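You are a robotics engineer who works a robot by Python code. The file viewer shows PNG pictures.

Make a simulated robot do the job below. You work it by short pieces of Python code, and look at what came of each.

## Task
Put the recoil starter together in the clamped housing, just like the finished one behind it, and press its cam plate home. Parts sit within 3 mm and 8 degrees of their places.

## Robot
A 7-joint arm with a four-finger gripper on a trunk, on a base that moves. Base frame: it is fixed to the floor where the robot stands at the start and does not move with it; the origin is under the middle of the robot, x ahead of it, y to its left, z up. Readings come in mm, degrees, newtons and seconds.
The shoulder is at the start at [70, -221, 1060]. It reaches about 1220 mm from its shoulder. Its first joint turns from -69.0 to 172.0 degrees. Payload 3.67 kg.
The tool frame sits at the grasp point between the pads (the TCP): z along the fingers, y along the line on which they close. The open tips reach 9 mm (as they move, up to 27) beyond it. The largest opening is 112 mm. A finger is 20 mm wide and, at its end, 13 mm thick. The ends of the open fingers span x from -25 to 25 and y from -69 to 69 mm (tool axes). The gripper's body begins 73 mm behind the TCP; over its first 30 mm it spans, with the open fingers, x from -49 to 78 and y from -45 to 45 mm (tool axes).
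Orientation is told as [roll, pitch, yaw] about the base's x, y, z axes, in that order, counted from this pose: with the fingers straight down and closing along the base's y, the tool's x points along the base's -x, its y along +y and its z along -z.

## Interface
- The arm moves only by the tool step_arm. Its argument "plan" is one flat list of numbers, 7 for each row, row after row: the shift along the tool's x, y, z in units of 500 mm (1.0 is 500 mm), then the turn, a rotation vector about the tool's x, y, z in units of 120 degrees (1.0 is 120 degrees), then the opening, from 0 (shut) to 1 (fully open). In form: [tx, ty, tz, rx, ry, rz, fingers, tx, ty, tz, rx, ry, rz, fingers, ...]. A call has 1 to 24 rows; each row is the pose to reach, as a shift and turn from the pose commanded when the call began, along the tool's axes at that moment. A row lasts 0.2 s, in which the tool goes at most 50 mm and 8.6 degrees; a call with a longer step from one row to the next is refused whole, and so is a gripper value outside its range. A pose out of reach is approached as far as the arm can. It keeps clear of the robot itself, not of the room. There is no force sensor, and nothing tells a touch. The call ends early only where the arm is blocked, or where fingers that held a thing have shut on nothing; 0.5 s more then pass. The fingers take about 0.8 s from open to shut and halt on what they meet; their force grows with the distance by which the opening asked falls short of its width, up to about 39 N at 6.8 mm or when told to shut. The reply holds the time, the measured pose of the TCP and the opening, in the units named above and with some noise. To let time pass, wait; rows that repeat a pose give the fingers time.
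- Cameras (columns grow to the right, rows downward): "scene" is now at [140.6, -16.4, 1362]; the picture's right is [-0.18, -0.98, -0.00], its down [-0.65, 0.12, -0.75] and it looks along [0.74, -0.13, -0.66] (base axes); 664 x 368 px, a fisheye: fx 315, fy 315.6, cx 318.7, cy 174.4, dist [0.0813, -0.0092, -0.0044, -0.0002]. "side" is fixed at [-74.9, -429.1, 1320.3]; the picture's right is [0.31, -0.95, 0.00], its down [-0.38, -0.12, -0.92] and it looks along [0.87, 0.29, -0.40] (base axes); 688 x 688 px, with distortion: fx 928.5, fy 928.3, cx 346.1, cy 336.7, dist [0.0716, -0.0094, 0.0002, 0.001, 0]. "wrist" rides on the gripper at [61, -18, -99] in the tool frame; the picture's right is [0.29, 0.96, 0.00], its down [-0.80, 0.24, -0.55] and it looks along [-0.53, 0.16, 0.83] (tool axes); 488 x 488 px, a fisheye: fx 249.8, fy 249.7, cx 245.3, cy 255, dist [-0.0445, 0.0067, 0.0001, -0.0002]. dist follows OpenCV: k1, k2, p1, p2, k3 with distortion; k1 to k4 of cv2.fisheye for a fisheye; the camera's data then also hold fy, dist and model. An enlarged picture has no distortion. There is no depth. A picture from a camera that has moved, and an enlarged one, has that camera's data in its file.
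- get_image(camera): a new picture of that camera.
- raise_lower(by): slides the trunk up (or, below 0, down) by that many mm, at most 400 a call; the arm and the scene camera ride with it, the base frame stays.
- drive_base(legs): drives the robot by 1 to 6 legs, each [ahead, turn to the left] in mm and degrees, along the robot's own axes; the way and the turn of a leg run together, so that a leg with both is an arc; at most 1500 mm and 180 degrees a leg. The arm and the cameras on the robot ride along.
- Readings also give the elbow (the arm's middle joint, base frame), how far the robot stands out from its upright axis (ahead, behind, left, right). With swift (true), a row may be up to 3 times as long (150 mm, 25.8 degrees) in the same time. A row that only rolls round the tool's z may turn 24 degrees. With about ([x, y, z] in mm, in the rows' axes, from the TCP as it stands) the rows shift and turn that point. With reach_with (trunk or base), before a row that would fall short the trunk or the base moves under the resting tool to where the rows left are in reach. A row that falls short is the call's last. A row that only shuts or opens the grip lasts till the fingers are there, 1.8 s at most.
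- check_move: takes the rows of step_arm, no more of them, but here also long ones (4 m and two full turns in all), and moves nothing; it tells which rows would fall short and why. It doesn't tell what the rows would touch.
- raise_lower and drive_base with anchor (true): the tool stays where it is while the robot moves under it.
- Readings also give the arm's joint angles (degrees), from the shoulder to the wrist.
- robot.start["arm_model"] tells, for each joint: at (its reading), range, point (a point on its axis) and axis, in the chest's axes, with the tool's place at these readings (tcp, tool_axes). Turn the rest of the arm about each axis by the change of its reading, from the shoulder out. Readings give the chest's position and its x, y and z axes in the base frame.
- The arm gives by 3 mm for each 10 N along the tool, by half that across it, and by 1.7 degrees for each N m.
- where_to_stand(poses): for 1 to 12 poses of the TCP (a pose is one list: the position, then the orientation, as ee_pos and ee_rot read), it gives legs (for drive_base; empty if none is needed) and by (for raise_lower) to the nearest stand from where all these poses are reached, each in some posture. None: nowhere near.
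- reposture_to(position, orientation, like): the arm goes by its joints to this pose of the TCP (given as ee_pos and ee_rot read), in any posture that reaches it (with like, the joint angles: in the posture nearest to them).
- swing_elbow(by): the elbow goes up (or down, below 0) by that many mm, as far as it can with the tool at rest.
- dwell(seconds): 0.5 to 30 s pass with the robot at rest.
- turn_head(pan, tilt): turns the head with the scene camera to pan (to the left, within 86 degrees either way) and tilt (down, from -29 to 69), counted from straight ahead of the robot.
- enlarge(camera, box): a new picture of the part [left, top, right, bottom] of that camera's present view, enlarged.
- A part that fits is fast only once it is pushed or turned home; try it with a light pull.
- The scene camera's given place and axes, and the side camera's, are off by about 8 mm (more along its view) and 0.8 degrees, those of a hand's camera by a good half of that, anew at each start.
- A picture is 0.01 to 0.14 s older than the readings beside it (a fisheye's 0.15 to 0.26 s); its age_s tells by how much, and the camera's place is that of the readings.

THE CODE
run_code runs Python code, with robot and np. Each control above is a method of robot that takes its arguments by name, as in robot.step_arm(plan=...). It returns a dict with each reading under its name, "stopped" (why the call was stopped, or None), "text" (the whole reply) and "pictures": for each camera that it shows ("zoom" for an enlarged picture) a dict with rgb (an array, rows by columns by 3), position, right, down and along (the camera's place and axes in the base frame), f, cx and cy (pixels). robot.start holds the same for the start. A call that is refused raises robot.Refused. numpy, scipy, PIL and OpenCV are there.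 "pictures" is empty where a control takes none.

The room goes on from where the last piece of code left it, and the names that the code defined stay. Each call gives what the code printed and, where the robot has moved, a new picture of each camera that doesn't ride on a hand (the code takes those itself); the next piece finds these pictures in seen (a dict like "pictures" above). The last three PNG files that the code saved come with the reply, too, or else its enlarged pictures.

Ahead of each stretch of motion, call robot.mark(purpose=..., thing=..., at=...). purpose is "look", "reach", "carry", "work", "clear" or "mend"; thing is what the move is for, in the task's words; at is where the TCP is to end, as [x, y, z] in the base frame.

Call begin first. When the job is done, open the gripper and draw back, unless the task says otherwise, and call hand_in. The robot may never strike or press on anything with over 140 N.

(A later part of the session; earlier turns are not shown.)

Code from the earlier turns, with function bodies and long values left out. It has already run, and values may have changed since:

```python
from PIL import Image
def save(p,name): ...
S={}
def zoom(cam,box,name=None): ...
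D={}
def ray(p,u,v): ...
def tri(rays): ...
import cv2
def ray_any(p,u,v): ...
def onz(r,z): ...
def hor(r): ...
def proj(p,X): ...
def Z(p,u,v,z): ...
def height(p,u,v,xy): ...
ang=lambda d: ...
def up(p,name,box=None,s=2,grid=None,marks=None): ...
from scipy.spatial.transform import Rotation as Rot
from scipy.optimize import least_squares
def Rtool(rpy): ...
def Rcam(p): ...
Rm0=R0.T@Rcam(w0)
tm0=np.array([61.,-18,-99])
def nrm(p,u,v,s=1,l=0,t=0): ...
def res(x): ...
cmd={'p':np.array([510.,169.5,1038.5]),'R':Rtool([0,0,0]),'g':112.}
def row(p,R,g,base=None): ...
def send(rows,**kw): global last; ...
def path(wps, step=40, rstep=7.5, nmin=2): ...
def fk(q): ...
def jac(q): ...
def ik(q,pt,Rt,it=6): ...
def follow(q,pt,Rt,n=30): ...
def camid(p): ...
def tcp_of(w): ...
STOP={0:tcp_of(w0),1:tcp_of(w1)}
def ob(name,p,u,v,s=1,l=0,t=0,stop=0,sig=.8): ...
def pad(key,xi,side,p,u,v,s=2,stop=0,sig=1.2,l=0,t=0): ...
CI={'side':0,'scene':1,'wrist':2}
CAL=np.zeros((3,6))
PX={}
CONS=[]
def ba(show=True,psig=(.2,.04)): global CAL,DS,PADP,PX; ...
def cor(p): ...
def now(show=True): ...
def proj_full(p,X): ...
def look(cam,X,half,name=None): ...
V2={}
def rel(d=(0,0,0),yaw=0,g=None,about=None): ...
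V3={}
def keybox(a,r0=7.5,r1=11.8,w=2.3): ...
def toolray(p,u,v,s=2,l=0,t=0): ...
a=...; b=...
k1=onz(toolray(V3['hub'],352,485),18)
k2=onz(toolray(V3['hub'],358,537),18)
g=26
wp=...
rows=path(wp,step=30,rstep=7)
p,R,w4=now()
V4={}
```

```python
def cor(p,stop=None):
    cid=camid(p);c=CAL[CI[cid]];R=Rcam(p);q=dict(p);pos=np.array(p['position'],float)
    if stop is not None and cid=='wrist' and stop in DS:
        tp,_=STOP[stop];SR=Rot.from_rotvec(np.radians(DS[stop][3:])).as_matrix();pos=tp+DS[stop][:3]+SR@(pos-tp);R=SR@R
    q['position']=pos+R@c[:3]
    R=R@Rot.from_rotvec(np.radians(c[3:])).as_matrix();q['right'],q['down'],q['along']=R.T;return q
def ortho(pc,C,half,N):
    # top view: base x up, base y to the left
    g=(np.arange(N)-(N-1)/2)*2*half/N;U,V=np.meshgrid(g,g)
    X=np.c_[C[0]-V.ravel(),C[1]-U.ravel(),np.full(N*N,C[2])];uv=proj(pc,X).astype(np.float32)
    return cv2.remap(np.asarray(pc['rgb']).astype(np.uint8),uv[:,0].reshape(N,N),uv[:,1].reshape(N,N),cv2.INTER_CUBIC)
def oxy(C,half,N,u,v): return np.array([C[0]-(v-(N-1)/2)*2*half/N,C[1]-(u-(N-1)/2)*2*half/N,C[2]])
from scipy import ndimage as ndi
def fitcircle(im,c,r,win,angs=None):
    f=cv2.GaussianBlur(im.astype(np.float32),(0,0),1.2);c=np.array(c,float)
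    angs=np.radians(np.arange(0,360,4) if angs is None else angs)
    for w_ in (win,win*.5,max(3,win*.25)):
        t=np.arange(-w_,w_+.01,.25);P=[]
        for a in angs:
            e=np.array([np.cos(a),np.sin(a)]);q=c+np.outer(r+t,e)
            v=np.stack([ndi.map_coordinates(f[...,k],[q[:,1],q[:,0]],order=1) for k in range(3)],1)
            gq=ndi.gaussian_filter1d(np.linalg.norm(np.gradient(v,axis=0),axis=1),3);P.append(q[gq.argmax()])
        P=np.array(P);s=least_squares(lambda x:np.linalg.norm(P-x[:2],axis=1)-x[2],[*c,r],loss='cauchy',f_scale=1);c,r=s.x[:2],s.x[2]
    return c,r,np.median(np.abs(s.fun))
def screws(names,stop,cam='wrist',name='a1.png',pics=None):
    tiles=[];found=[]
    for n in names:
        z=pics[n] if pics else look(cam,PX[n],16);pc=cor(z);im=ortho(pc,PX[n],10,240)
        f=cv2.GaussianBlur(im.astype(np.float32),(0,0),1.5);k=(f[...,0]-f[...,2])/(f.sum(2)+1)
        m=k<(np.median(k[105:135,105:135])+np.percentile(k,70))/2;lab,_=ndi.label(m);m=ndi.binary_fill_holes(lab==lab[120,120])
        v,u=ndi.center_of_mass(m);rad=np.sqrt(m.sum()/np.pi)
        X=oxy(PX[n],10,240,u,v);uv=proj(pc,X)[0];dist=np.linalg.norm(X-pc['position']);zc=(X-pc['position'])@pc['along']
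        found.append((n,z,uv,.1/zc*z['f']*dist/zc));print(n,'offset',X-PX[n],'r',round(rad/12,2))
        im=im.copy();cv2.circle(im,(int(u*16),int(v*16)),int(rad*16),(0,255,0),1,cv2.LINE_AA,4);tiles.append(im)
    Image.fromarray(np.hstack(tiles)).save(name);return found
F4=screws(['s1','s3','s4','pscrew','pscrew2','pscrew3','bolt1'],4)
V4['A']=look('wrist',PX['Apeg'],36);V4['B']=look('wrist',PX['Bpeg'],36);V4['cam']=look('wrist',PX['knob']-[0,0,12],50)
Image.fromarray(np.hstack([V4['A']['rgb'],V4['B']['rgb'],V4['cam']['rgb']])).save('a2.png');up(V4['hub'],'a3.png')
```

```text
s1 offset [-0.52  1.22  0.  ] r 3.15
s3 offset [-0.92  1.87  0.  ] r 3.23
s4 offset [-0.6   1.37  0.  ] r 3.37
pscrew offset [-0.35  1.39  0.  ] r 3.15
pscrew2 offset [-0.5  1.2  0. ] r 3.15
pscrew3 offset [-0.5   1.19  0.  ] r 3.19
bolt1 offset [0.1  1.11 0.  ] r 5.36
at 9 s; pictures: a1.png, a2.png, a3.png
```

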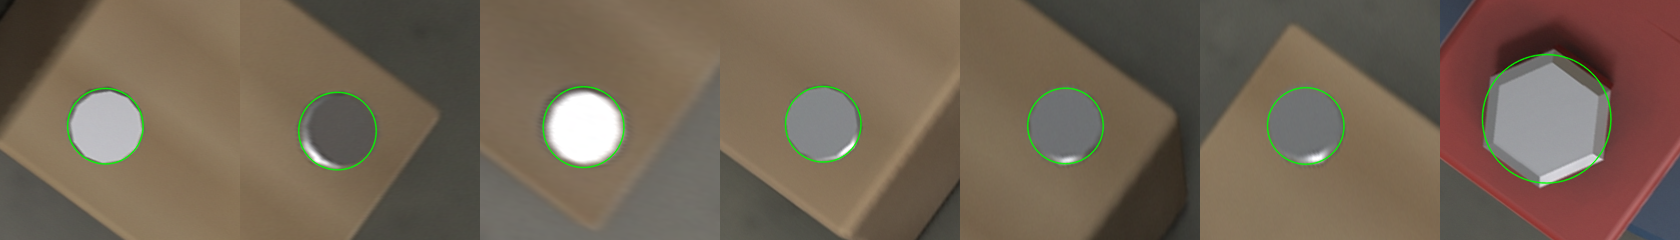

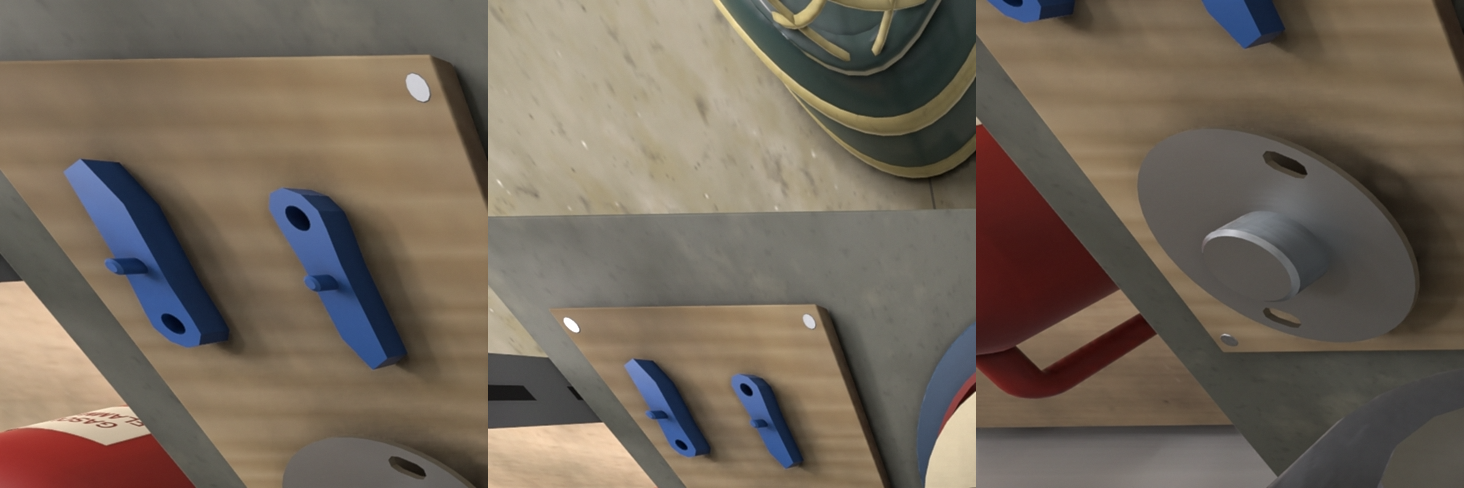

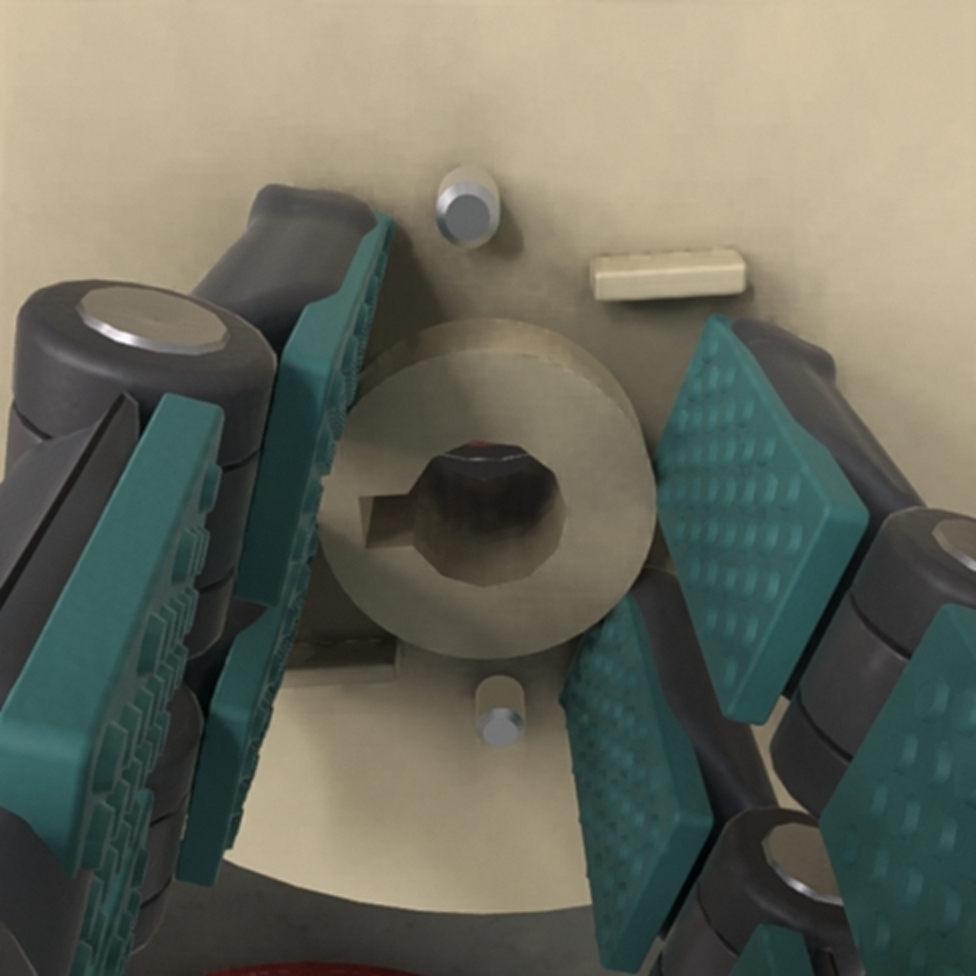

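```python
def addF(F,stop,skip=()):
    for n,z,uv,sg in F:
        if n not in skip: ob(n,z,*uv,stop=stop,sig=sg*(2 if 'bolt' in n else 1))
addF(F4,4)
ob('Ahole',V4['A'],297,218,stop=4,sig=.6);ob('Bhole',V4['A'],173,323.5,stop=4,sig=.6);ob('Apeg',V4['A'],309.5,283,stop=4,sig=1);ob('Bpeg',V4['A'],110,266,stop=4,sig=1)
ob('Tpin',V4['hub'],467,217,2,stop=4);ob('Tpin',V4['side'],368,463,1.5,stop=4);ob('Tpin',V4['scene'],445,542,1.5,stop=4)
ob('Tk4-',V4['hub'],153,315,2,stop=4,sig=2);ob('Tk4-',V4['side'],423,252,1.5,stop=4);ob('Tk4-',V4['scene'],529,410,1.5,stop=4);ob('Tb-',V4['scene'],538,171,1.5,stop=4)
ba(False,psig=(.6,.04))
for k in ['post','Tpin','Tk4-','Ahole','Apeg','Bhole','Bpeg','knob']: print(k,PX[k])
def actual(st): return STOP[st][0]+DS[st][:3],Rot.from_rotvec(np.radians(DS[st][3:])).as_matrix()@STOP[st][1]
pa,Ra=actual(4);print('actual',pa)
for zt in [PX['Tpin'][2],21.5]:
    a=onz(toolray(V4['hub'],467,217),zt);b=onz(toolray(V4['hub'],500,730),zt);print(zt,(a+b)/2,np.linalg.norm(a-b),ang(a-b),'bore',pa+Ra@((a+b)/2),'off',(pa+Ra@((a+b)/2)-PX['post']))
zf=pa[2]-PX['Tpin'][2]-8
for k,an in [('side',np.r_[np.arange(-50,0,2),np.arange(170,220,2)]),('scene',np.r_[np.arange(-35,20,2),np.arange(190,240,2)])]:
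    C=np.r_[PX['post'][:2],zf];im=ortho(cor(V4[k]),C,80,800);c,rr,e=fitcircle(im,(399.5,399.5),337,14,an);print(k,oxy(C,80,800,*c)-C,rr/5,e)
```

```text
rms 0.6061451205957596
[[-4.27  0.59  8.46  0.11  0.19  0.82]
 [ 0.49  1.9  -9.18  0.09  0.01 -0.23]
 [-0.7   4.79  4.16  0.17  0.09  0.47]] 
 [[1.53 1.43 1.88 0.07 0.08 0.06]
 [1.14 0.86 1.33 0.05 0.07 0.05]
 [0.14 0.29 0.52 0.07 0.05 0.06]] 
wrist mount [ 54.77 -16.86 -98.19] hw 9.891612809733841 {'0': array([56.47,  9.01]), '1': array([30.94, 24.11]), '2': array([24.2 , 25.88])} {0: array([ 0.51,  0.28,  0.11, -0.02, -0.01,  0.04]), 1: array([-1.93, -0.39, -1.46,  0.03,  0.06, -0.02]), 2: array([-0.04, -0.14,  0.11,  0.  , -0.01, -0.  ]), 3: array([ 0.43,  1.06,  0.9 ,  0.  , -0.01, -0.01]), 4: array([ 0.2 , -0.68, -0.01, -0.01, -0.01,  0.  ])}
  outlier Tb+ scene 0 [-0.9  -2.51]
  outlier Tb- wrist 0 [0.38 2.87]
post [ 791.81 -188.1   855.81]
Tpin [ 28.46 -10.27  20.67]
Tk4- [ 26.9  -29.85 -22.14]
Ahole [ 633.52 -299.    817.51]
Apeg [ 646.67 -309.36  824.22]
Bhole [ 620.73 -364.75  817.52]
Bpeg [ 608.47 -352.78  824.35]
knob [ 708.55 -377.79  839.34]
actual [ 792.37 -188.16  910.04]
20.669133462935093 [ 0.52 -0.26 20.67] 59.324796434260435 -19.69790934085656 bore [ 791.85 -187.92  889.37] off [ 0.04  0.17 33.56]
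21.5 [ 0.14 -0.15 21.5 ] 59.73948661332756 -19.69790934085657 bore [ 792.17 -188.16  888.54] off [ 0.36 -0.06 32.73]
side [0.37 0.33 0.  ] 67.7947820986638 0.25216260797816403
scene [ 0.23 -0.03  0.  ] 67.74989860181755 0.23798605030077624
at 9 s; pictures: none, as the robot has not moved
```

```python
r=send([rel([-.3,-.1,-dz]) for dz in [4,8,12,20,29,36,40,44,47.5,49.5]])
p,R,w5=now();STOP[5]=(p,R)
V5={}
V5['hub']=look('wrist',p-[0,0,18],45,'a1.png');V5['side']=look('side',PX['post']+[0,0,-10],85,'a2.png')
F5=screws(['s1','pscrew','pscrew2','bolt1'],5,name='a3.png')
```

```text
rows 10 stopped None t 11.3 
 cmd [ 791.3 -188.8  860.5] [  0.    0.  -53.3] 26.0 
 got [792.6, -189.0, 861.8] [-0.1, -0.1, -53.2] 33.6 
 q [136.6, 7.4, 11.0, 96.1, -19.3, -43.1, 70.6] elbow [452.0, -282.4, 1412.0] chest [0.6, -0.1, 1060.3]
 true tcp [ 791.56 -188.93  862.22] [ -0.07  -0.13 -53.11] err [ 0.26 -0.13  1.72] [-0.15 -0.03  0.19]
s1 offset [-0.24 -1.03  0.  ] r 3.2
pscrew offset [-0.64 -0.79  0.  ] r 3.16
pscrew2 offset [-0.19 -0.71  0.  ] r 3.19
bolt1 offset [-0.52 -1.17  0.  ] r 5.36
at 11 s; pictures: scene, side, a1.png, a2.png, a3.png
```

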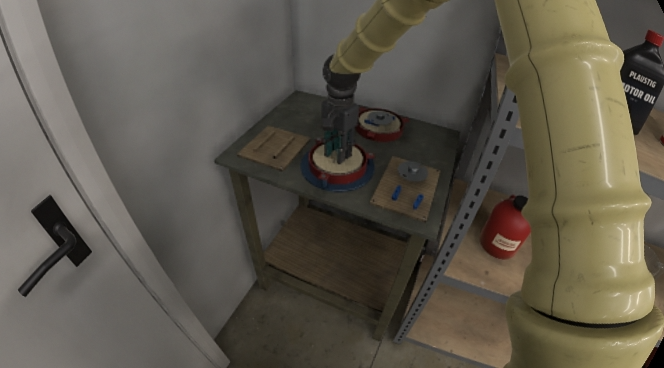

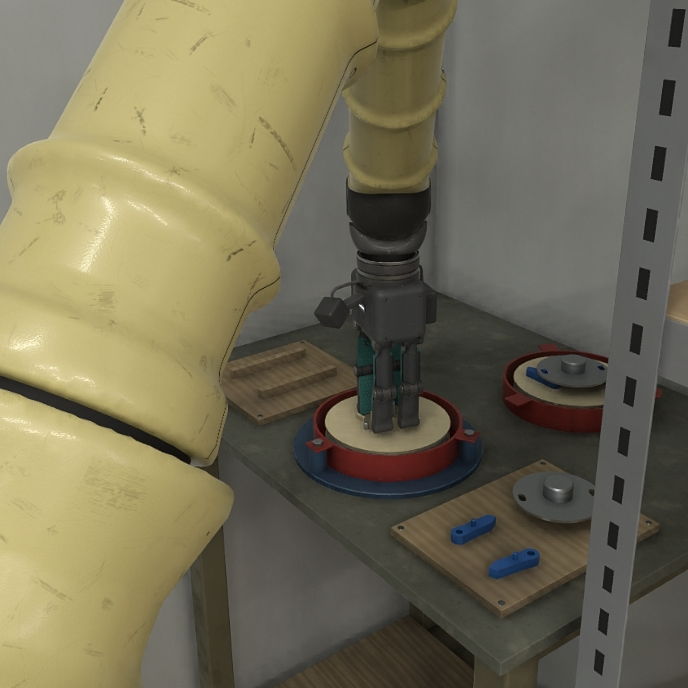

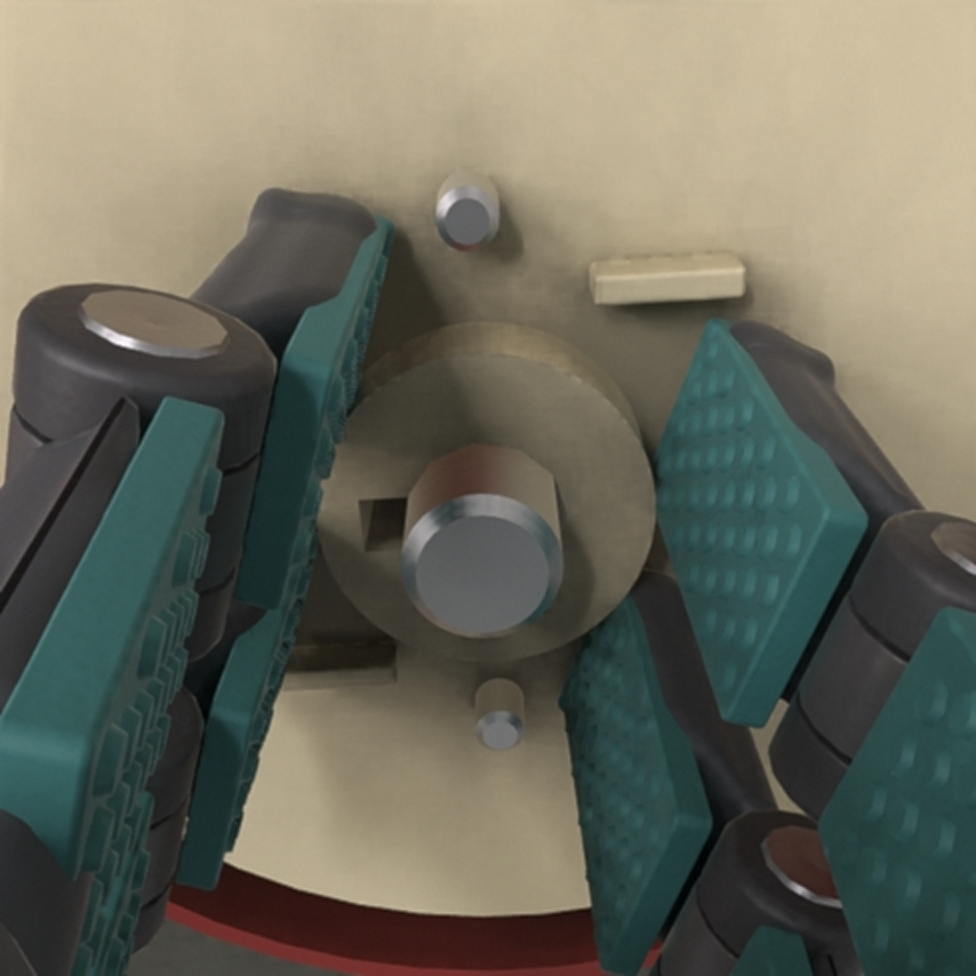

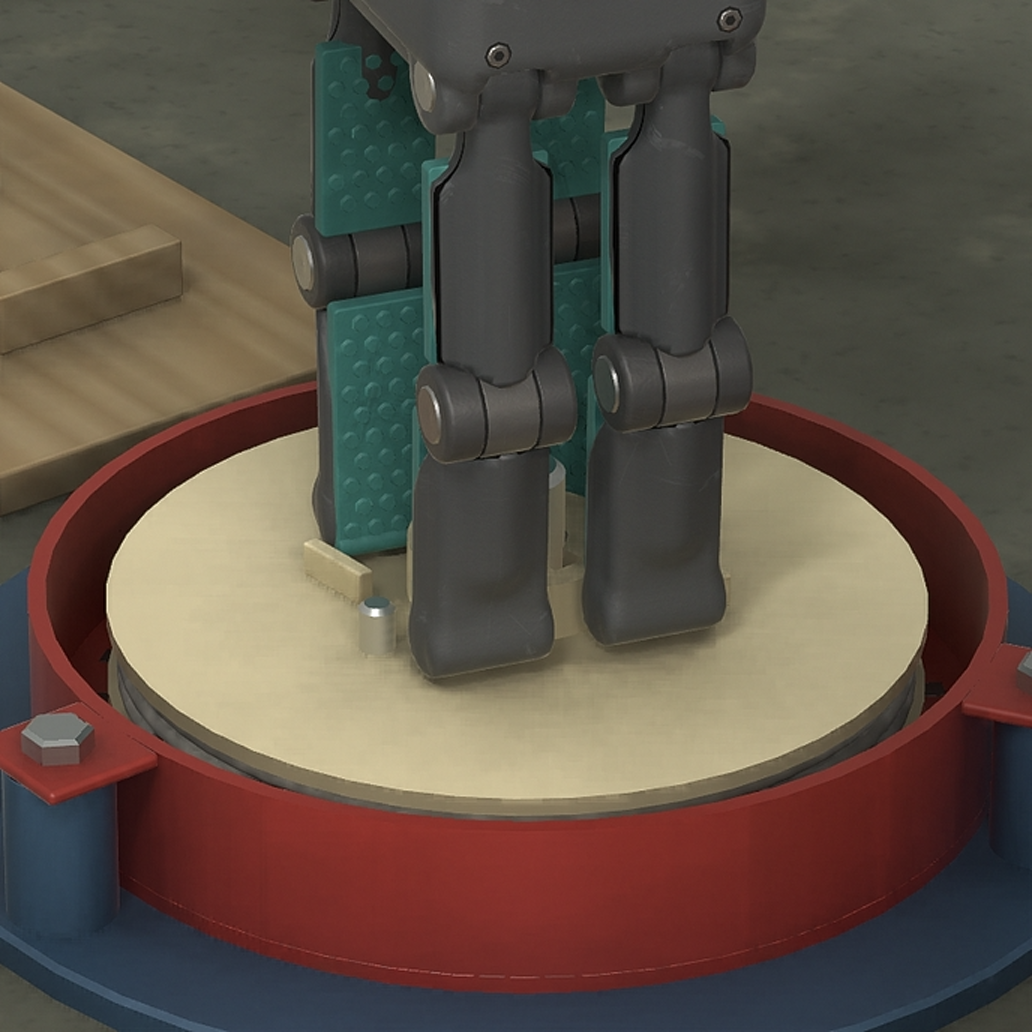

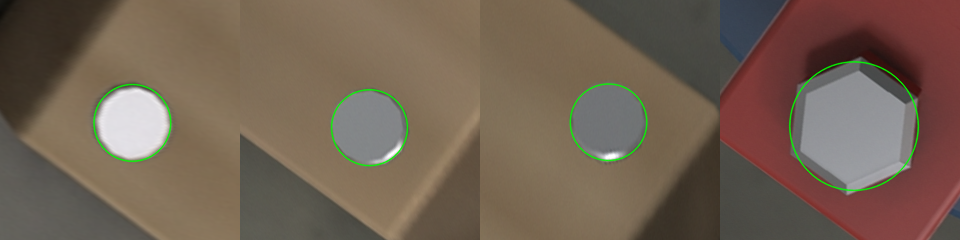

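```python
addF(F5,5);ob('post',V5['hub'],482,579,2,stop=5,sig=1.5);ob('Tpin',V5['side'],376,602,1.5,stop=5);ob('Tk4-',V5['side'],428,416,1.5,stop=5)
ba(False,psig=(.6,.04));pa,Ra=actual(5);print('actual',pa,PX['post'],'face',pa[2]-PX['Tpin'][2]-8)
# flange edge to rim edge, nearest points, in both starters
def gapz(pc,C,uv1,uv2):
    out=[]
    for uv,Rr in((uv1,67.75),(uv2,78.5)):
        o,d=ray(pc,*uv);b=(o-C)[:2]@d[:2];a=d[:2]@d[:2];c=(o-C)[:2]@(o-C)[:2]-Rr**2;t=(-b-np.sqrt(b*b-a*c))/a;out.append((o+t*d)[2])
    return out,out[0]-out[1]
print(gapz(cor(V5['side']),PX['post'],(516/1.5,798/1.5),(516/1.5,826/1.5)))
print(gapz(cor(D['ref2']),PX['rknob'],(540,609),(540,641)), 'ref knob',PX['rknob'],PX['rpeg1'],PX['rpeg2'])
U1=zoom('side',[520,0,688,200],'a1.png');U2=zoom('scene',[440,0,560,160],'a2.png');U3=zoom('side',[540,200,688,400],'a3.png')
```

```text
rms 0.6215408347584417
[[-3.51  0.57  7.65  0.11  0.16  0.82]
 [ 0.88  1.78 -9.97  0.07  0.01 -0.24]
 [-0.65  4.88  4.04  0.21  0.07  0.48]] 
 [[1.47 1.41 1.78 0.07 0.08 0.06]
 [1.12 0.85 1.26 0.05 0.07 0.05]
 [0.13 0.29 0.51 0.06 0.05 0.06]] 
wrist mount [ 54.77 -16.81 -98.34] hw 9.902485764772672 {'0': array([56.53,  9.01]), '1': array([30.97, 24.13]), '2': array([24.22, 25.88])} {0: array([ 0.41,  0.34,  0.17, -0.02, -0.02,  0.04]), 1: array([-1.99, -0.53, -1.38,  0.04,  0.06, -0.02]), 2: array([-0.1 , -0.31,  0.13,  0.  , -0.01, -0.  ]), 3: array([ 0.37,  0.91,  0.91,  0.  , -0.  , -0.  ]), 4: array([ 0.21, -0.97,  0.09, -0.02,  0.  ,  0.02]), 5: array([ 0.2 ,  0.52, -0.19,  0.01, -0.01, -0.03])}
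  outlier Tb+ scene 0 [-0.86 -2.53]
  outlier Tb- wrist 0 [0.28 2.58]
actual [ 791.76 -188.41  862.03] [ 791.59 -188.49  855.92] face 833.1320803504562
([np.float64(832.7058730509145), np.float64(834.0697663997623)], np.float64(-1.363893348847796))
([np.float64(826.5328432362542), np.float64(827.4535580954004)], np.float64(-0.9207148591461873)) ref knob [ 962.81 -368.25  853.89] [ 948.61 -337.24  841.95] [ 975.49 -399.96  842.73]
at 11 s; pictures: a1.png, a2.png, a3.png
```

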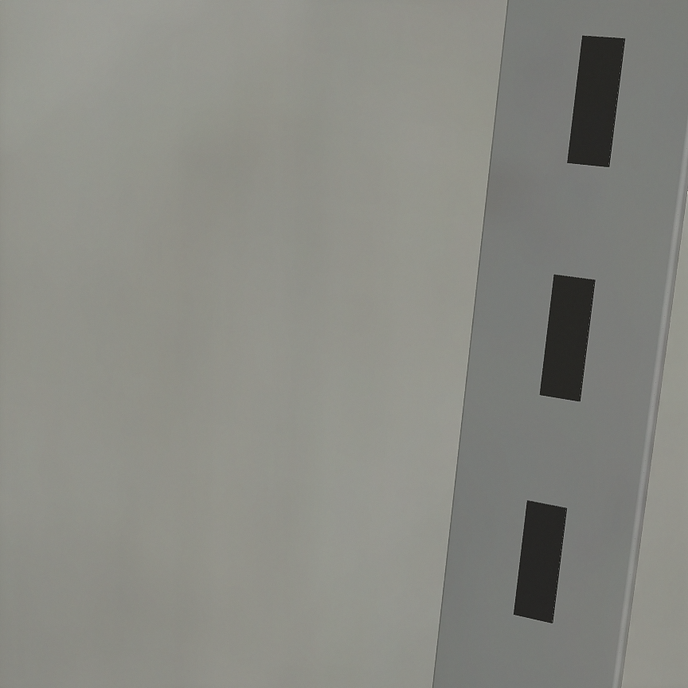

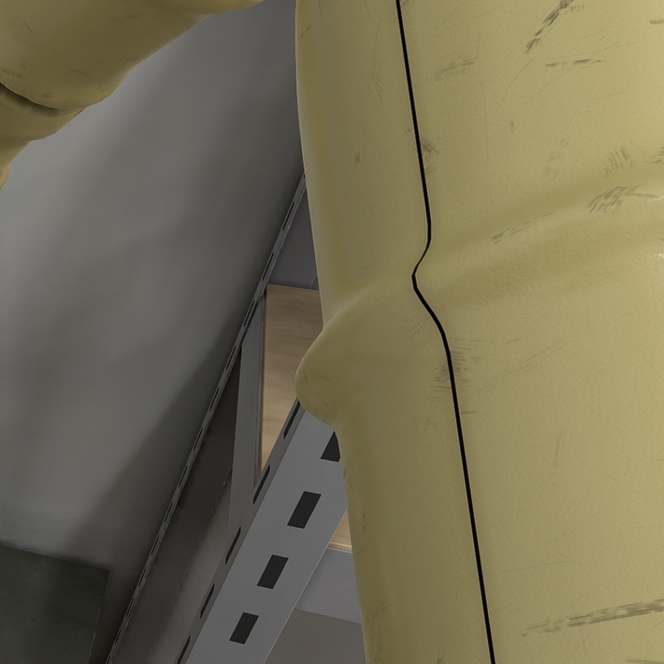

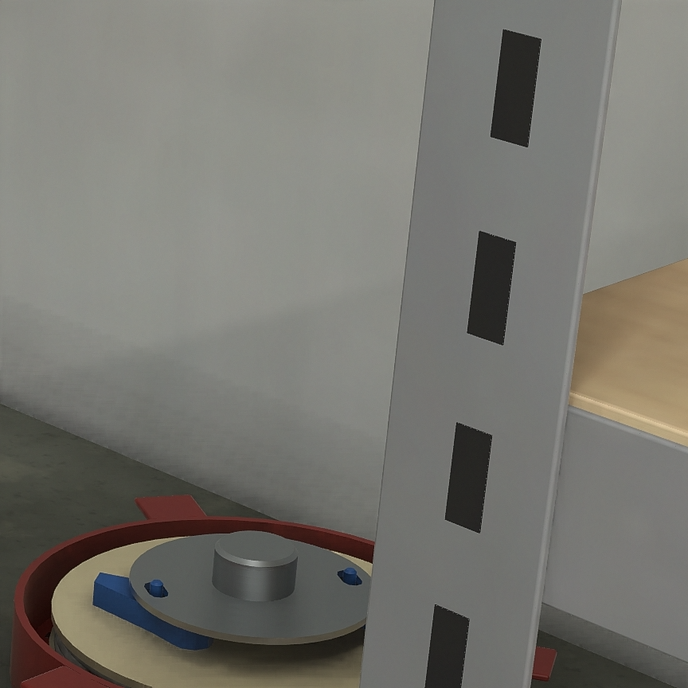

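```python
o1,d1=hor(ray(cor(U3),403,300));o2,d2=hor(ray(cor(U2),260,520));t=np.linalg.solve(np.c_[d1,-d2],o2-o1);UP=o1+t[0]*d1;print('upright corner',UP)
eu=(PX['s2']-PX['s1'])[:2];eu/=np.linalg.norm(eu);ev=np.array([-eu[1],eu[0]]);print(ang(eu))
def dshelf(p):
    d=np.atleast_2d(p)[:,:2]-UP;return np.hypot(np.minimum(d@eu,0),np.maximum(d@ev,0))
def clear(q):
    p,R,P,_=fk(q);s=np.linspace(0,1,30)[:,None]
    return round(dshelf(P[3]+(P[5]-P[3])*s).min()-55),round(dshelf(P[1]+(P[3]-P[1])*s).min()-75)
def swivel(q,q2):
    p,R,_,_=fk(q);q=np.array(q,float)
    for _ in range(200):
        if abs(q[1]-q2)<.05:break
        n=np.linalg.svd(jac(q)[2])[2][-1];q=ik(q+n/n[1]*np.clip(q2-q[1],-1,1),p,R,3)
    return q
uvec=lambda a:np.array([np.cos(np.radians(a)),np.sin(np.radians(a)),0])
aA=ang(PX['Apeg']-PX['Ahole']);aB=ang(PX['Bpeg']-PX['Bhole']);print(aA,aB)
gA=PX['Ahole']+43*uvec(aA);gB=PX['Bhole']+43*uvec(aB);pinN=PX['post']+30*uvec(146.55);pinF=PX['post']-30*uvec(146.55)
tN=pinN+43*uvec(56.55);tF=pinF+43*uvec(-123.45);print(gA,gB,tN,tF)
qn=np.array(last['joint angles'])
qa=follow(follow(qn,[791.5,-188.5,900],Rtool([0,0,-53]))[-1],[*gA[:2],880],Rtool([0,0,aA]))[-1]
for q2 in [qa[1],10,4,0,-5]:
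    q=swivel(qa,q2);print('--',q,fk(q)[2][3],clear(q))
    for nm,pt,y in [('A',[*gA[:2],839],aA),('F',[*tF[:2],866],-123.5),('B',[*gB[:2],839],aB-180),('N',[*tN[:2],866],-123.5),('cam',[708,-378,853],-65),('post',[791,-188,873],-65)]:
        qs=follow(q,pt,Rtool([0,0,y]),12);q=qs[-1];print('  ',nm,q.round(),fk(q)[2][3].round(),np.min([clear(x) for x in qs],0))
```

```text
upright corner [ 520.41 -414.66]
-36.13866183538326
-38.20224869878899 135.7325641937643
[ 667.07 -326.06  817.58] [ 589.69 -335.25  817.6 ] [ 790.26 -136.08  855.92] [ 792.92 -240.91  855.92]
-- [148.99  20.31   2.52 114.02 -31.09 -38.25  54.99] [ 353.64 -400.81 1459.12] (-3, 68)
   A [145.  20.   2. 114. -32. -34.  56.] [ 380. -396. 1441.] [-4 49]
   F [138.  -2.  -4.  96.   6. -42. 117.] [ 447. -208. 1420.] [ 6 52]
   B [151.  18.  -3. 125. -32. -28.  61.] [ 344. -389. 1471.] [ 8 83]
   N [138.  -9.   0.  96.  10. -42. 123.] [ 440. -138. 1418.] [22 85]
   cam [144.  18.  -3. 107. -22. -37.  69.] [ 391. -387. 1437.] [-23  46]
   post [138.   5.   9.  96. -14. -43.  79.] [ 445. -262. 1420.] [-11  48]
-- [148.76  10.    -4.99 114.03 -10.49 -34.27  37.42] [ 367.23 -315.22 1477.95] (39, 107)
   A [145.  10.  -5. 114. -11. -30.  38.] [ 394. -316. 1457.] [39 85]
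   F [136. -12. -14.  96.  26. -45. 102.] [ 450. -123. 1404.] [51 91]
   B [150.  10.  -9. 125.  -9. -24.  40.] [ 360. -314. 1483.] [ 31 114]
   N [137. -20. -10.  96.  30. -46. 108.] [ 431.  -53. 1397.] [ 50 119]
   cam [143.   8. -11. 107.   1. -35.  50.] [ 411. -301. 1446.] [27 82]
   post [139.  -5.  -1.  96.   8. -42.  62.] [ 440. -174. 1424.] [41 88]
-- [148.01   4.    -9.32 114.03   2.86 -33.83  25.82] [ 376.03 -263.97 1479.9 ] (62, 134)
   A [144.   5.  -9. 114.   3. -30.  26.] [ 403. -269. 1459.] [ 62 112]
   F [134. -18. -20.  96.  37. -48.  94.] [ 452.  -76. 1384.] [ 75 122]
   B [149.   5. -12. 125.   6. -24.  27.] [ 370. -270. 1484.] [ 41 134]
   N [136. -26. -17.  96.  40. -50. 100.] [ 426.   -6. 1374.] [ 62 145]
   cam [141.   2. -16. 107.  15. -36.  39.] [ 424. -250. 1442.] [ 56 116]
   post [138. -12.  -8.  96.  21. -44.  52.] [ 438. -120. 1415.] [ 70 125]
-- [147.24  -0.   -12.28 114.03  11.78 -34.39  18.07] [ 382.21 -229.55 1477.39] (76, 156)
   A [144.   1. -12. 114.  12. -30.  18.] [ 408. -238. 1457.] [ 76 135]
   F [133. -21. -25.  96.  43. -51.  90.] [ 453.  -48. 1368.] [ 90 147]
   B [148.   1. -14. 125.  15. -25.  18.] [ 376. -240. 1481.] [ 46 151]
   N [134. -29. -21.  96.  46. -53.  96.] [ 423.   21. 1357.] [ 68 167]
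   cam [140.  -2. -20. 107.  24. -38.  32.] [ 433. -215. 1434.] [ 72 143]
   post [137. -16. -12.  96.  29. -46.  46.] [ 437.  -85. 1404.] [ 86 153]
-- [145.98  -5.   -16.1  114.03  22.48 -36.02   8.88] [ 390.24 -186.56 1469.83] (90, 188)
   A [142.  -4. -15. 114.  23. -32.   8.] [ 415. -197. 1450.] [ 90 166]
   F [131. -25. -30.  96.  49. -54.  86.] [ 455.  -18. 1347.] [104 181]
   B [147.  -4. -17. 125.  28. -27.   7.] [ 385. -201. 1475.] [ 49 178]
   N [132. -33. -26.  96.  52. -56.  93.] [ 421.   49. 1334.] [ 73 199]
   cam [138.  -7. -24. 107.  33. -40.  24.] [ 443. -174. 1421.] [ 85 177]
   post [136. -21. -18.  96.  37. -49.  40.] [ 436.  -45. 1387.] [102 189]
at 11 s; pictures: none, as the robot has not moved
```

```python
ql=follow(qn,[791.5,-188.5,902],Rtool([0,0,-53.3]))[-1]
qb=follow(ql,[*gB[:2],866],Rtool([0,0,aB-180]))[-1]
for q2 in [8,4,0]:
    q=swivel(qb,q2);q[6]-=180;print('--',q,fk(q)[2][3],clear(q))
    if q2==4:
        qB=q.copy()
        for s in np.linspace(0,1,9): x=ql+(q-ql)*s;print('     ',fk(x)[0],np.degrees(np.arccos(-fk(x)[1][2,2])).round(1),clear(x))
    for nm,pt,y in [('B',[*gB[:2],839],aB),('N',[*tN[:2],866],56.5),('A',[*gA[:2],839],aA),('F',[*tF[:2],866],-123.5),('cam',[708,-378,853],-65),('post',[791,-188,873],-65)]:
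        qs=follow(q,pt,Rtool([0,0,y]),12);q=qs[-1];print('  ',nm,q.round(),fk(q)[2][3].round(),np.min([clear(x) for x in qs],0))
```

```text
-- [ 152.38    8.     -9.57  124.46   -5.58  -27.1  -142.94] [ 341.09 -300.17 1498.24] (33, 137)
   B [ 150.    8.   -9.  125.   -6.  -24. -143.] [ 363. -303. 1484.] [ 33 118]
   N [137. -21. -12.  96.  33. -47. -74.] [ 429.  -41. 1392.] [ 53 125]
   A [134. -22. -32. 114.  57. -46. -18.] [ 442.  -41. 1377.] [103 295]
   F [122. -35. -46.  96.  64. -65.  78.] [ 459.   53. 1273.] [115 303]
   cam [129. -21. -40. 107.  58. -53.   7.] [ 474.  -58. 1347.] [ 85 273]
   post [128. -34. -36.  96.  58. -61.  27.] [ 435.   54. 1310.] [102 283]
-- [ 151.62    4.    -11.99  124.46    4.92  -27.07 -152.54] [ 348.61 -265.63 1498.33] (41, 152)
code26:7: RuntimeWarning: invalid value encountered in arccos
  for s in np.linspace(0,1,9): x=ql+(q-ql)*s;print('     ',fk(x)[0],np.degrees(np.arccos(-fk(x)[1][2,2])).round(1),clear(x))
      [ 791.5 -188.5  902. ] nan (92, 81)
      [ 768.7  -205.58  893.13] 0.6 (94, 88)
      [ 745.29 -223.55  885.6 ] 1.1 (95, 96)
      [ 721.23 -242.13  879.38] 1.4 (93, 105)
      [ 696.48 -261.05  874.45] 1.5 (89, 113)
      [ 671.   -280.06  870.74] 1.4 (82, 123)
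      [ 644.75 -298.9   868.16] 1.1 (72, 132)
      [ 617.67 -317.31  866.62] 0.6 (58, 142)
      [ 589.74 -335.06  866.  ] nan (41, 152)
   B [ 149.    5.  -12.  125.    5.  -24. -153.] [ 369. -272. 1484.] [ 40 133]
   N [136. -25. -16.  96.  40. -50. -79.] [ 426.   -8. 1375.] [ 62 144]
   A [132. -26. -36. 114.  61. -50. -21.] [ 447.  -16. 1355.] [103 310]
   F [120. -36. -49.  96.  66. -67.  77.] [ 460.   61. 1260.] [115 317]
   cam [127. -23. -43. 107.  61. -56.   5.] [ 478.  -40. 1329.] [ 85 284]
   post [127. -36. -39.  96.  61. -63.  25.] [ 435.   68. 1294.] [102 293]
-- [ 150.68   -0.    -14.49  124.46   15.24  -27.85 -161.97] [ 356.34 -230.93 1495.44] (46, 171)
   B [ 148.    1.  -14.  125.   16.  -25. -162.] [ 376. -240. 1481.] [ 46 152]
   N [134. -29. -21.  96.  46. -53. -84.] [ 423.   22. 1356.] [ 68 167]
   A [129. -28. -39. 114.  65. -53. -23.] [ 451.    5. 1335.] [103 321]
   F [119. -37. -51.  96.  68. -69.  76.] [ 461.   68. 1248.] [115 326]
   cam [125. -25. -46. 107.  63. -58.   3.] [ 482.  -26. 1313.] [ 85 292]
   post [125. -38. -42.  96.  63. -65.  24.] [ 435.   79. 1280.] [102 300]
at 11 s; pictures: none, as the robot has not moved
```

```python
robot.mark(purpose='clear',thing='rope pulley',at=[791.5,-188.5,902])
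r=send([rel([0,0,.5],g=43),rel([0,0,12],g=43),rel([0,0,30],g=43),rel([-4,-3,42],g=28)])
def repo(p,yaw,q2,roll=0):
    global last
    q=np.array(last['joint angles']);q=swivel(follow(q,p,Rtool([0,0,yaw-roll]))[-1],q2);q[6]-=roll
    r=robot.reposture_to(position=[float(v) for v in p],orientation=[0.,0.,float(yaw)],like=[float(v) for v in q]);last=r
    cmd['p']=np.array(p,float);cmd['R']=Rtool([0,0,yaw])
    print('like',q,'stopped',r['stopped'],'t',r['time'],'\n got',r['ee_pos'],r['ee_rot'],r['finger_gap'],'\n q',r['joint angles'],'elbow',r['elbow'],'chest',r['chest position']);return r
p,R,w6=now();STOP[6]=(p,R);V6={'hub':look('wrist',PX['post']-[0,0,15],45,'a1.png')}
robot.mark(purpose='reach',thing='first pawl',at=[589.7,-335.3,838.5])
r=repo([*gB[:2],868],aB,7,180)
p,R,w7=now();STOP[7]=(p,R);up(w7,'a2.png')
V7={'B':look('wrist',PX['Bpeg']-[0,0,7],36,'a3.png')}
```

```text
rows 4 stopped None t 13.4 
 cmd [ 787.3 -191.8  902.5] [  0.    0.  -53.3] 28 
 got [789.0, -191.4, 901.8] [-0.1, -0.1, -53.2] 27.7 
 q [139.9, 7.7, 11.1, 96.4, -18.4, -46.1, 69.8] elbow [429.9, -282.6, 1432.1] chest [0.6, -0.1, 1060.3]
 true tcp [ 788.05 -191.22  902.66] [ -0.11  -0.09 -53.11] err [0.75 0.58 0.16] [-0.13  0.03  0.19]
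like [ 152.42    7.    -10.16  124.44   -3.06  -27.24 -145.25] stopped None t 19.3 
 got [589.8, -335.5, 867.8] [0.0, 0.1, 135.6] 27.7 
 q [152.7, 8.9, -9.1, 124.4, -7.8, -27.4, -140.9] elbow [338.1, -307.8, 1499.3] chest [0.6, -0.2, 1060.3]
 true tcp [ 588.81 -335.14  867.04] [ -0.12   0.02 135.57] err [-0.88  0.11 -0.96] [ 0.07 -0.1  -0.16]
at 19 s; pictures: scene, side, a1.png, a2.png, a3.png
```

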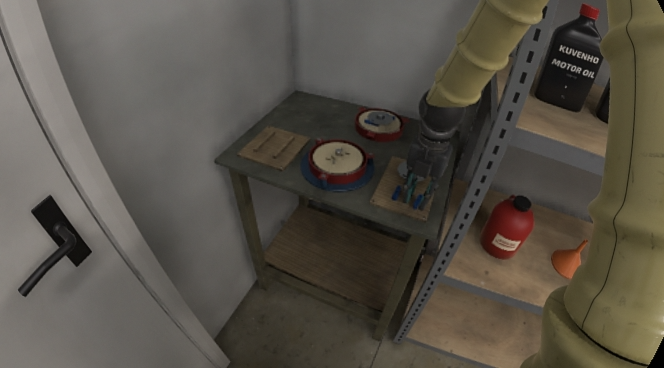

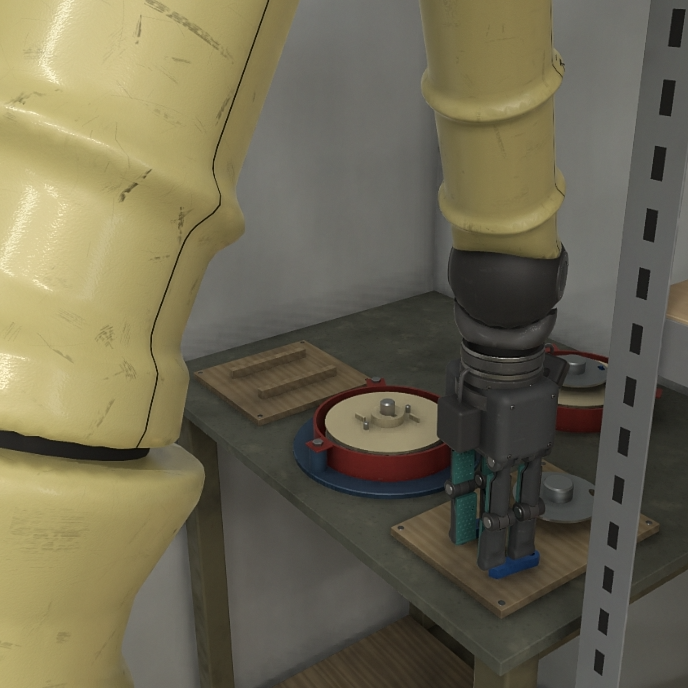

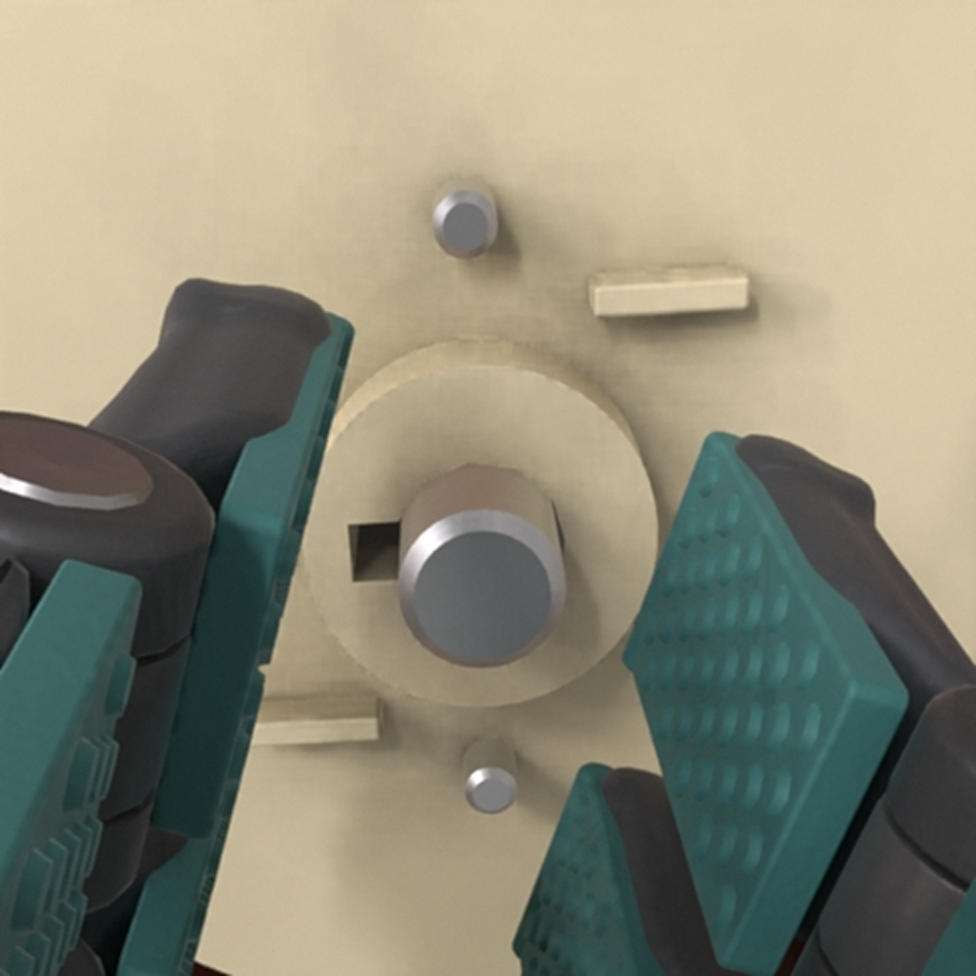

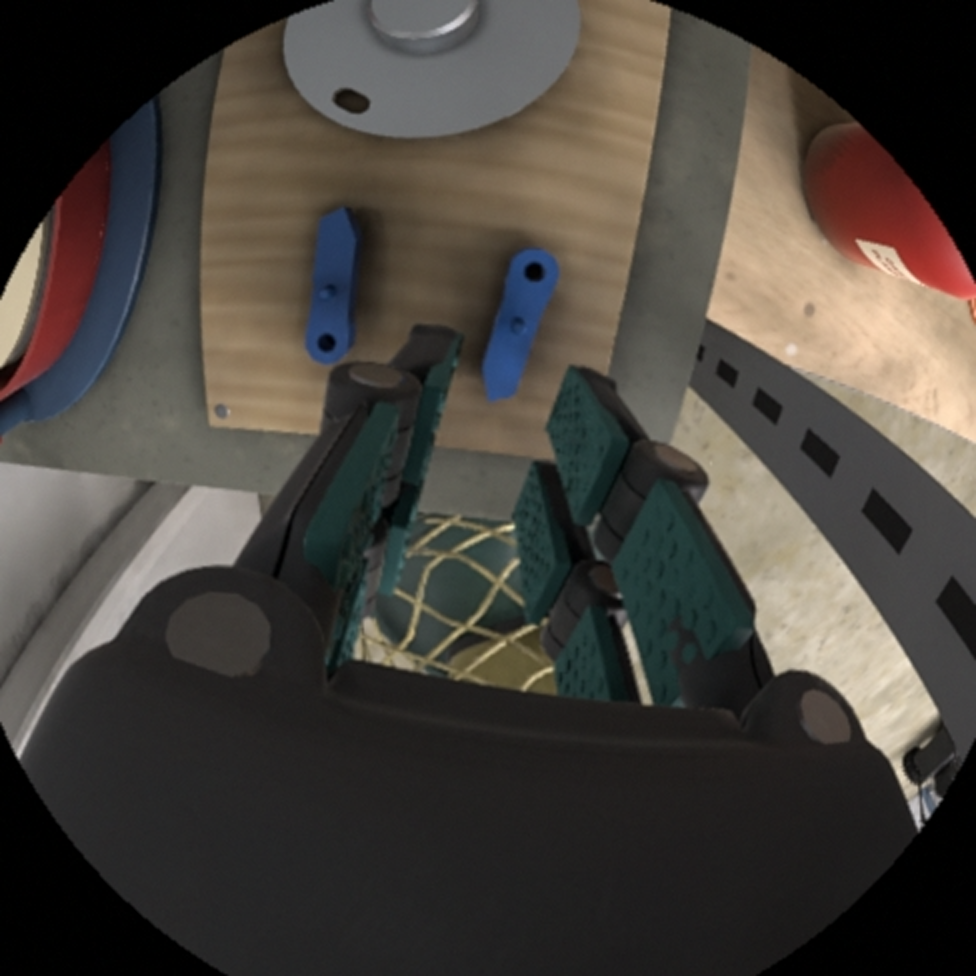

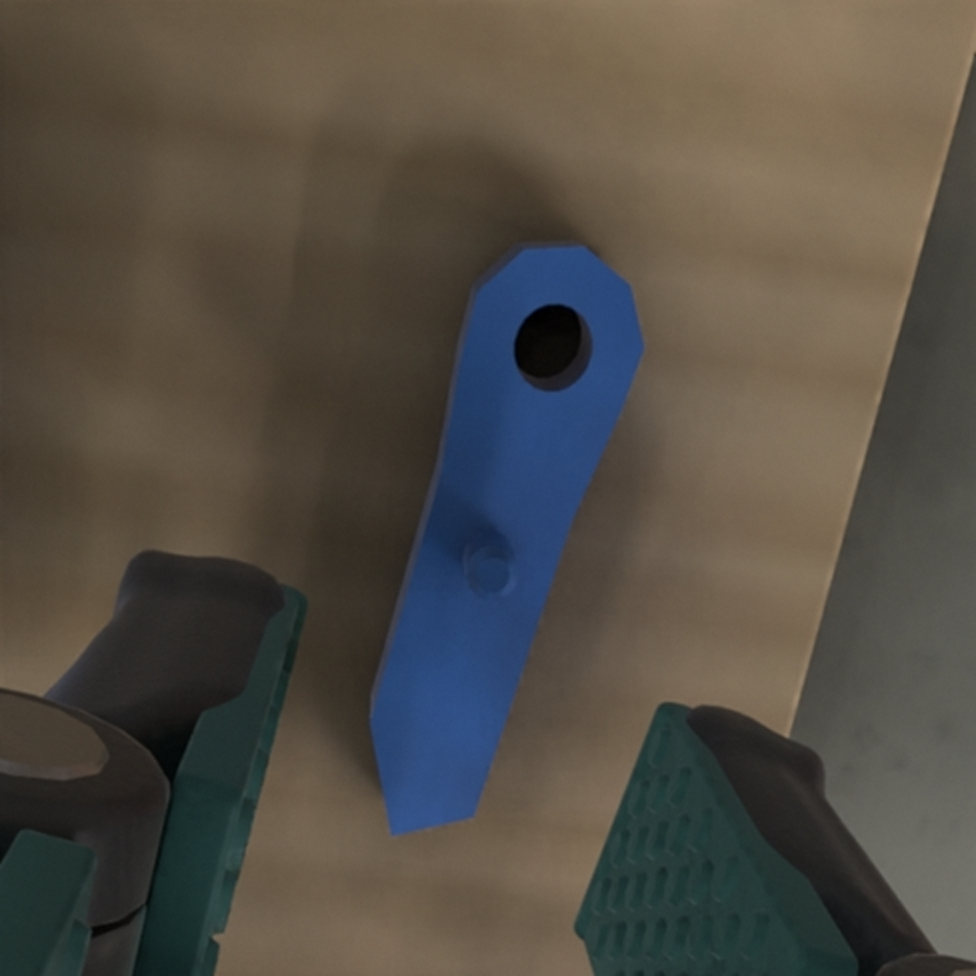

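```python
V7['A']=look('wrist',PX['Apeg']-[0,0,7],36);V7['cam']=look('wrist',PX['slot'],14)
F7=screws(['s1'],7,name='a4.png')
Image.fromarray(cv2.resize(np.hstack([V7['A']['rgb'],V7['cam']['rgb']]),None,fx=1.5,fy=1.5,interpolation=cv2.INTER_CUBIC)).save('a3.png')
V7['side']=look('side',PX['post']-[0,0,18],42,'a1.png');V7['scene']=look('scene',PX['post']-[0,0,18],42);up(V7['scene'],'a2.png',box=[180,180,490,490],s=3)
```

```text
Traceback (most recent call last):
  File "code28", line 1, in <module>
    V7['A']=look('wrist',PX['Apeg']-[0,0,7],36);V7['cam']=look('wrist',PX['slot'],14)
                                                                       ~~^^^^^^^^
KeyError: 'slot'
at 19 s; pictures: 119_zoom.png
```

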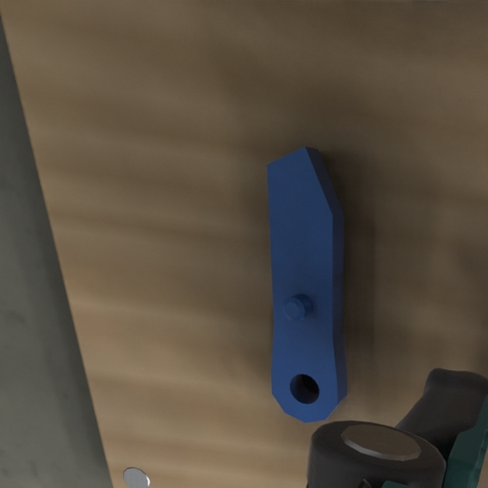

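```python
V7['cam']=look('wrist',PX['knob']+[-14,31,-15.5],14)
F7=screws(['s1'],7,name='a4.png')
Image.fromarray(cv2.resize(np.hstack([V7['A']['rgb'],V7['cam']['rgb']]),None,fx=1.5,fy=1.5,interpolation=cv2.INTER_CUBIC)).save('a3.png')
V7['side']=look('side',PX['post']-[0,0,18],42,'a1.png');V7['scene']=look('scene',PX['post']-[0,0,18],42);up(V7['scene'],'a2.png',box=[180,180,490,490],s=3)
```

```text
s1 offset [-1.51 -1.39  0.  ] r 3.11
at 19 s; pictures: a3.png, a1.png, a2.png
```

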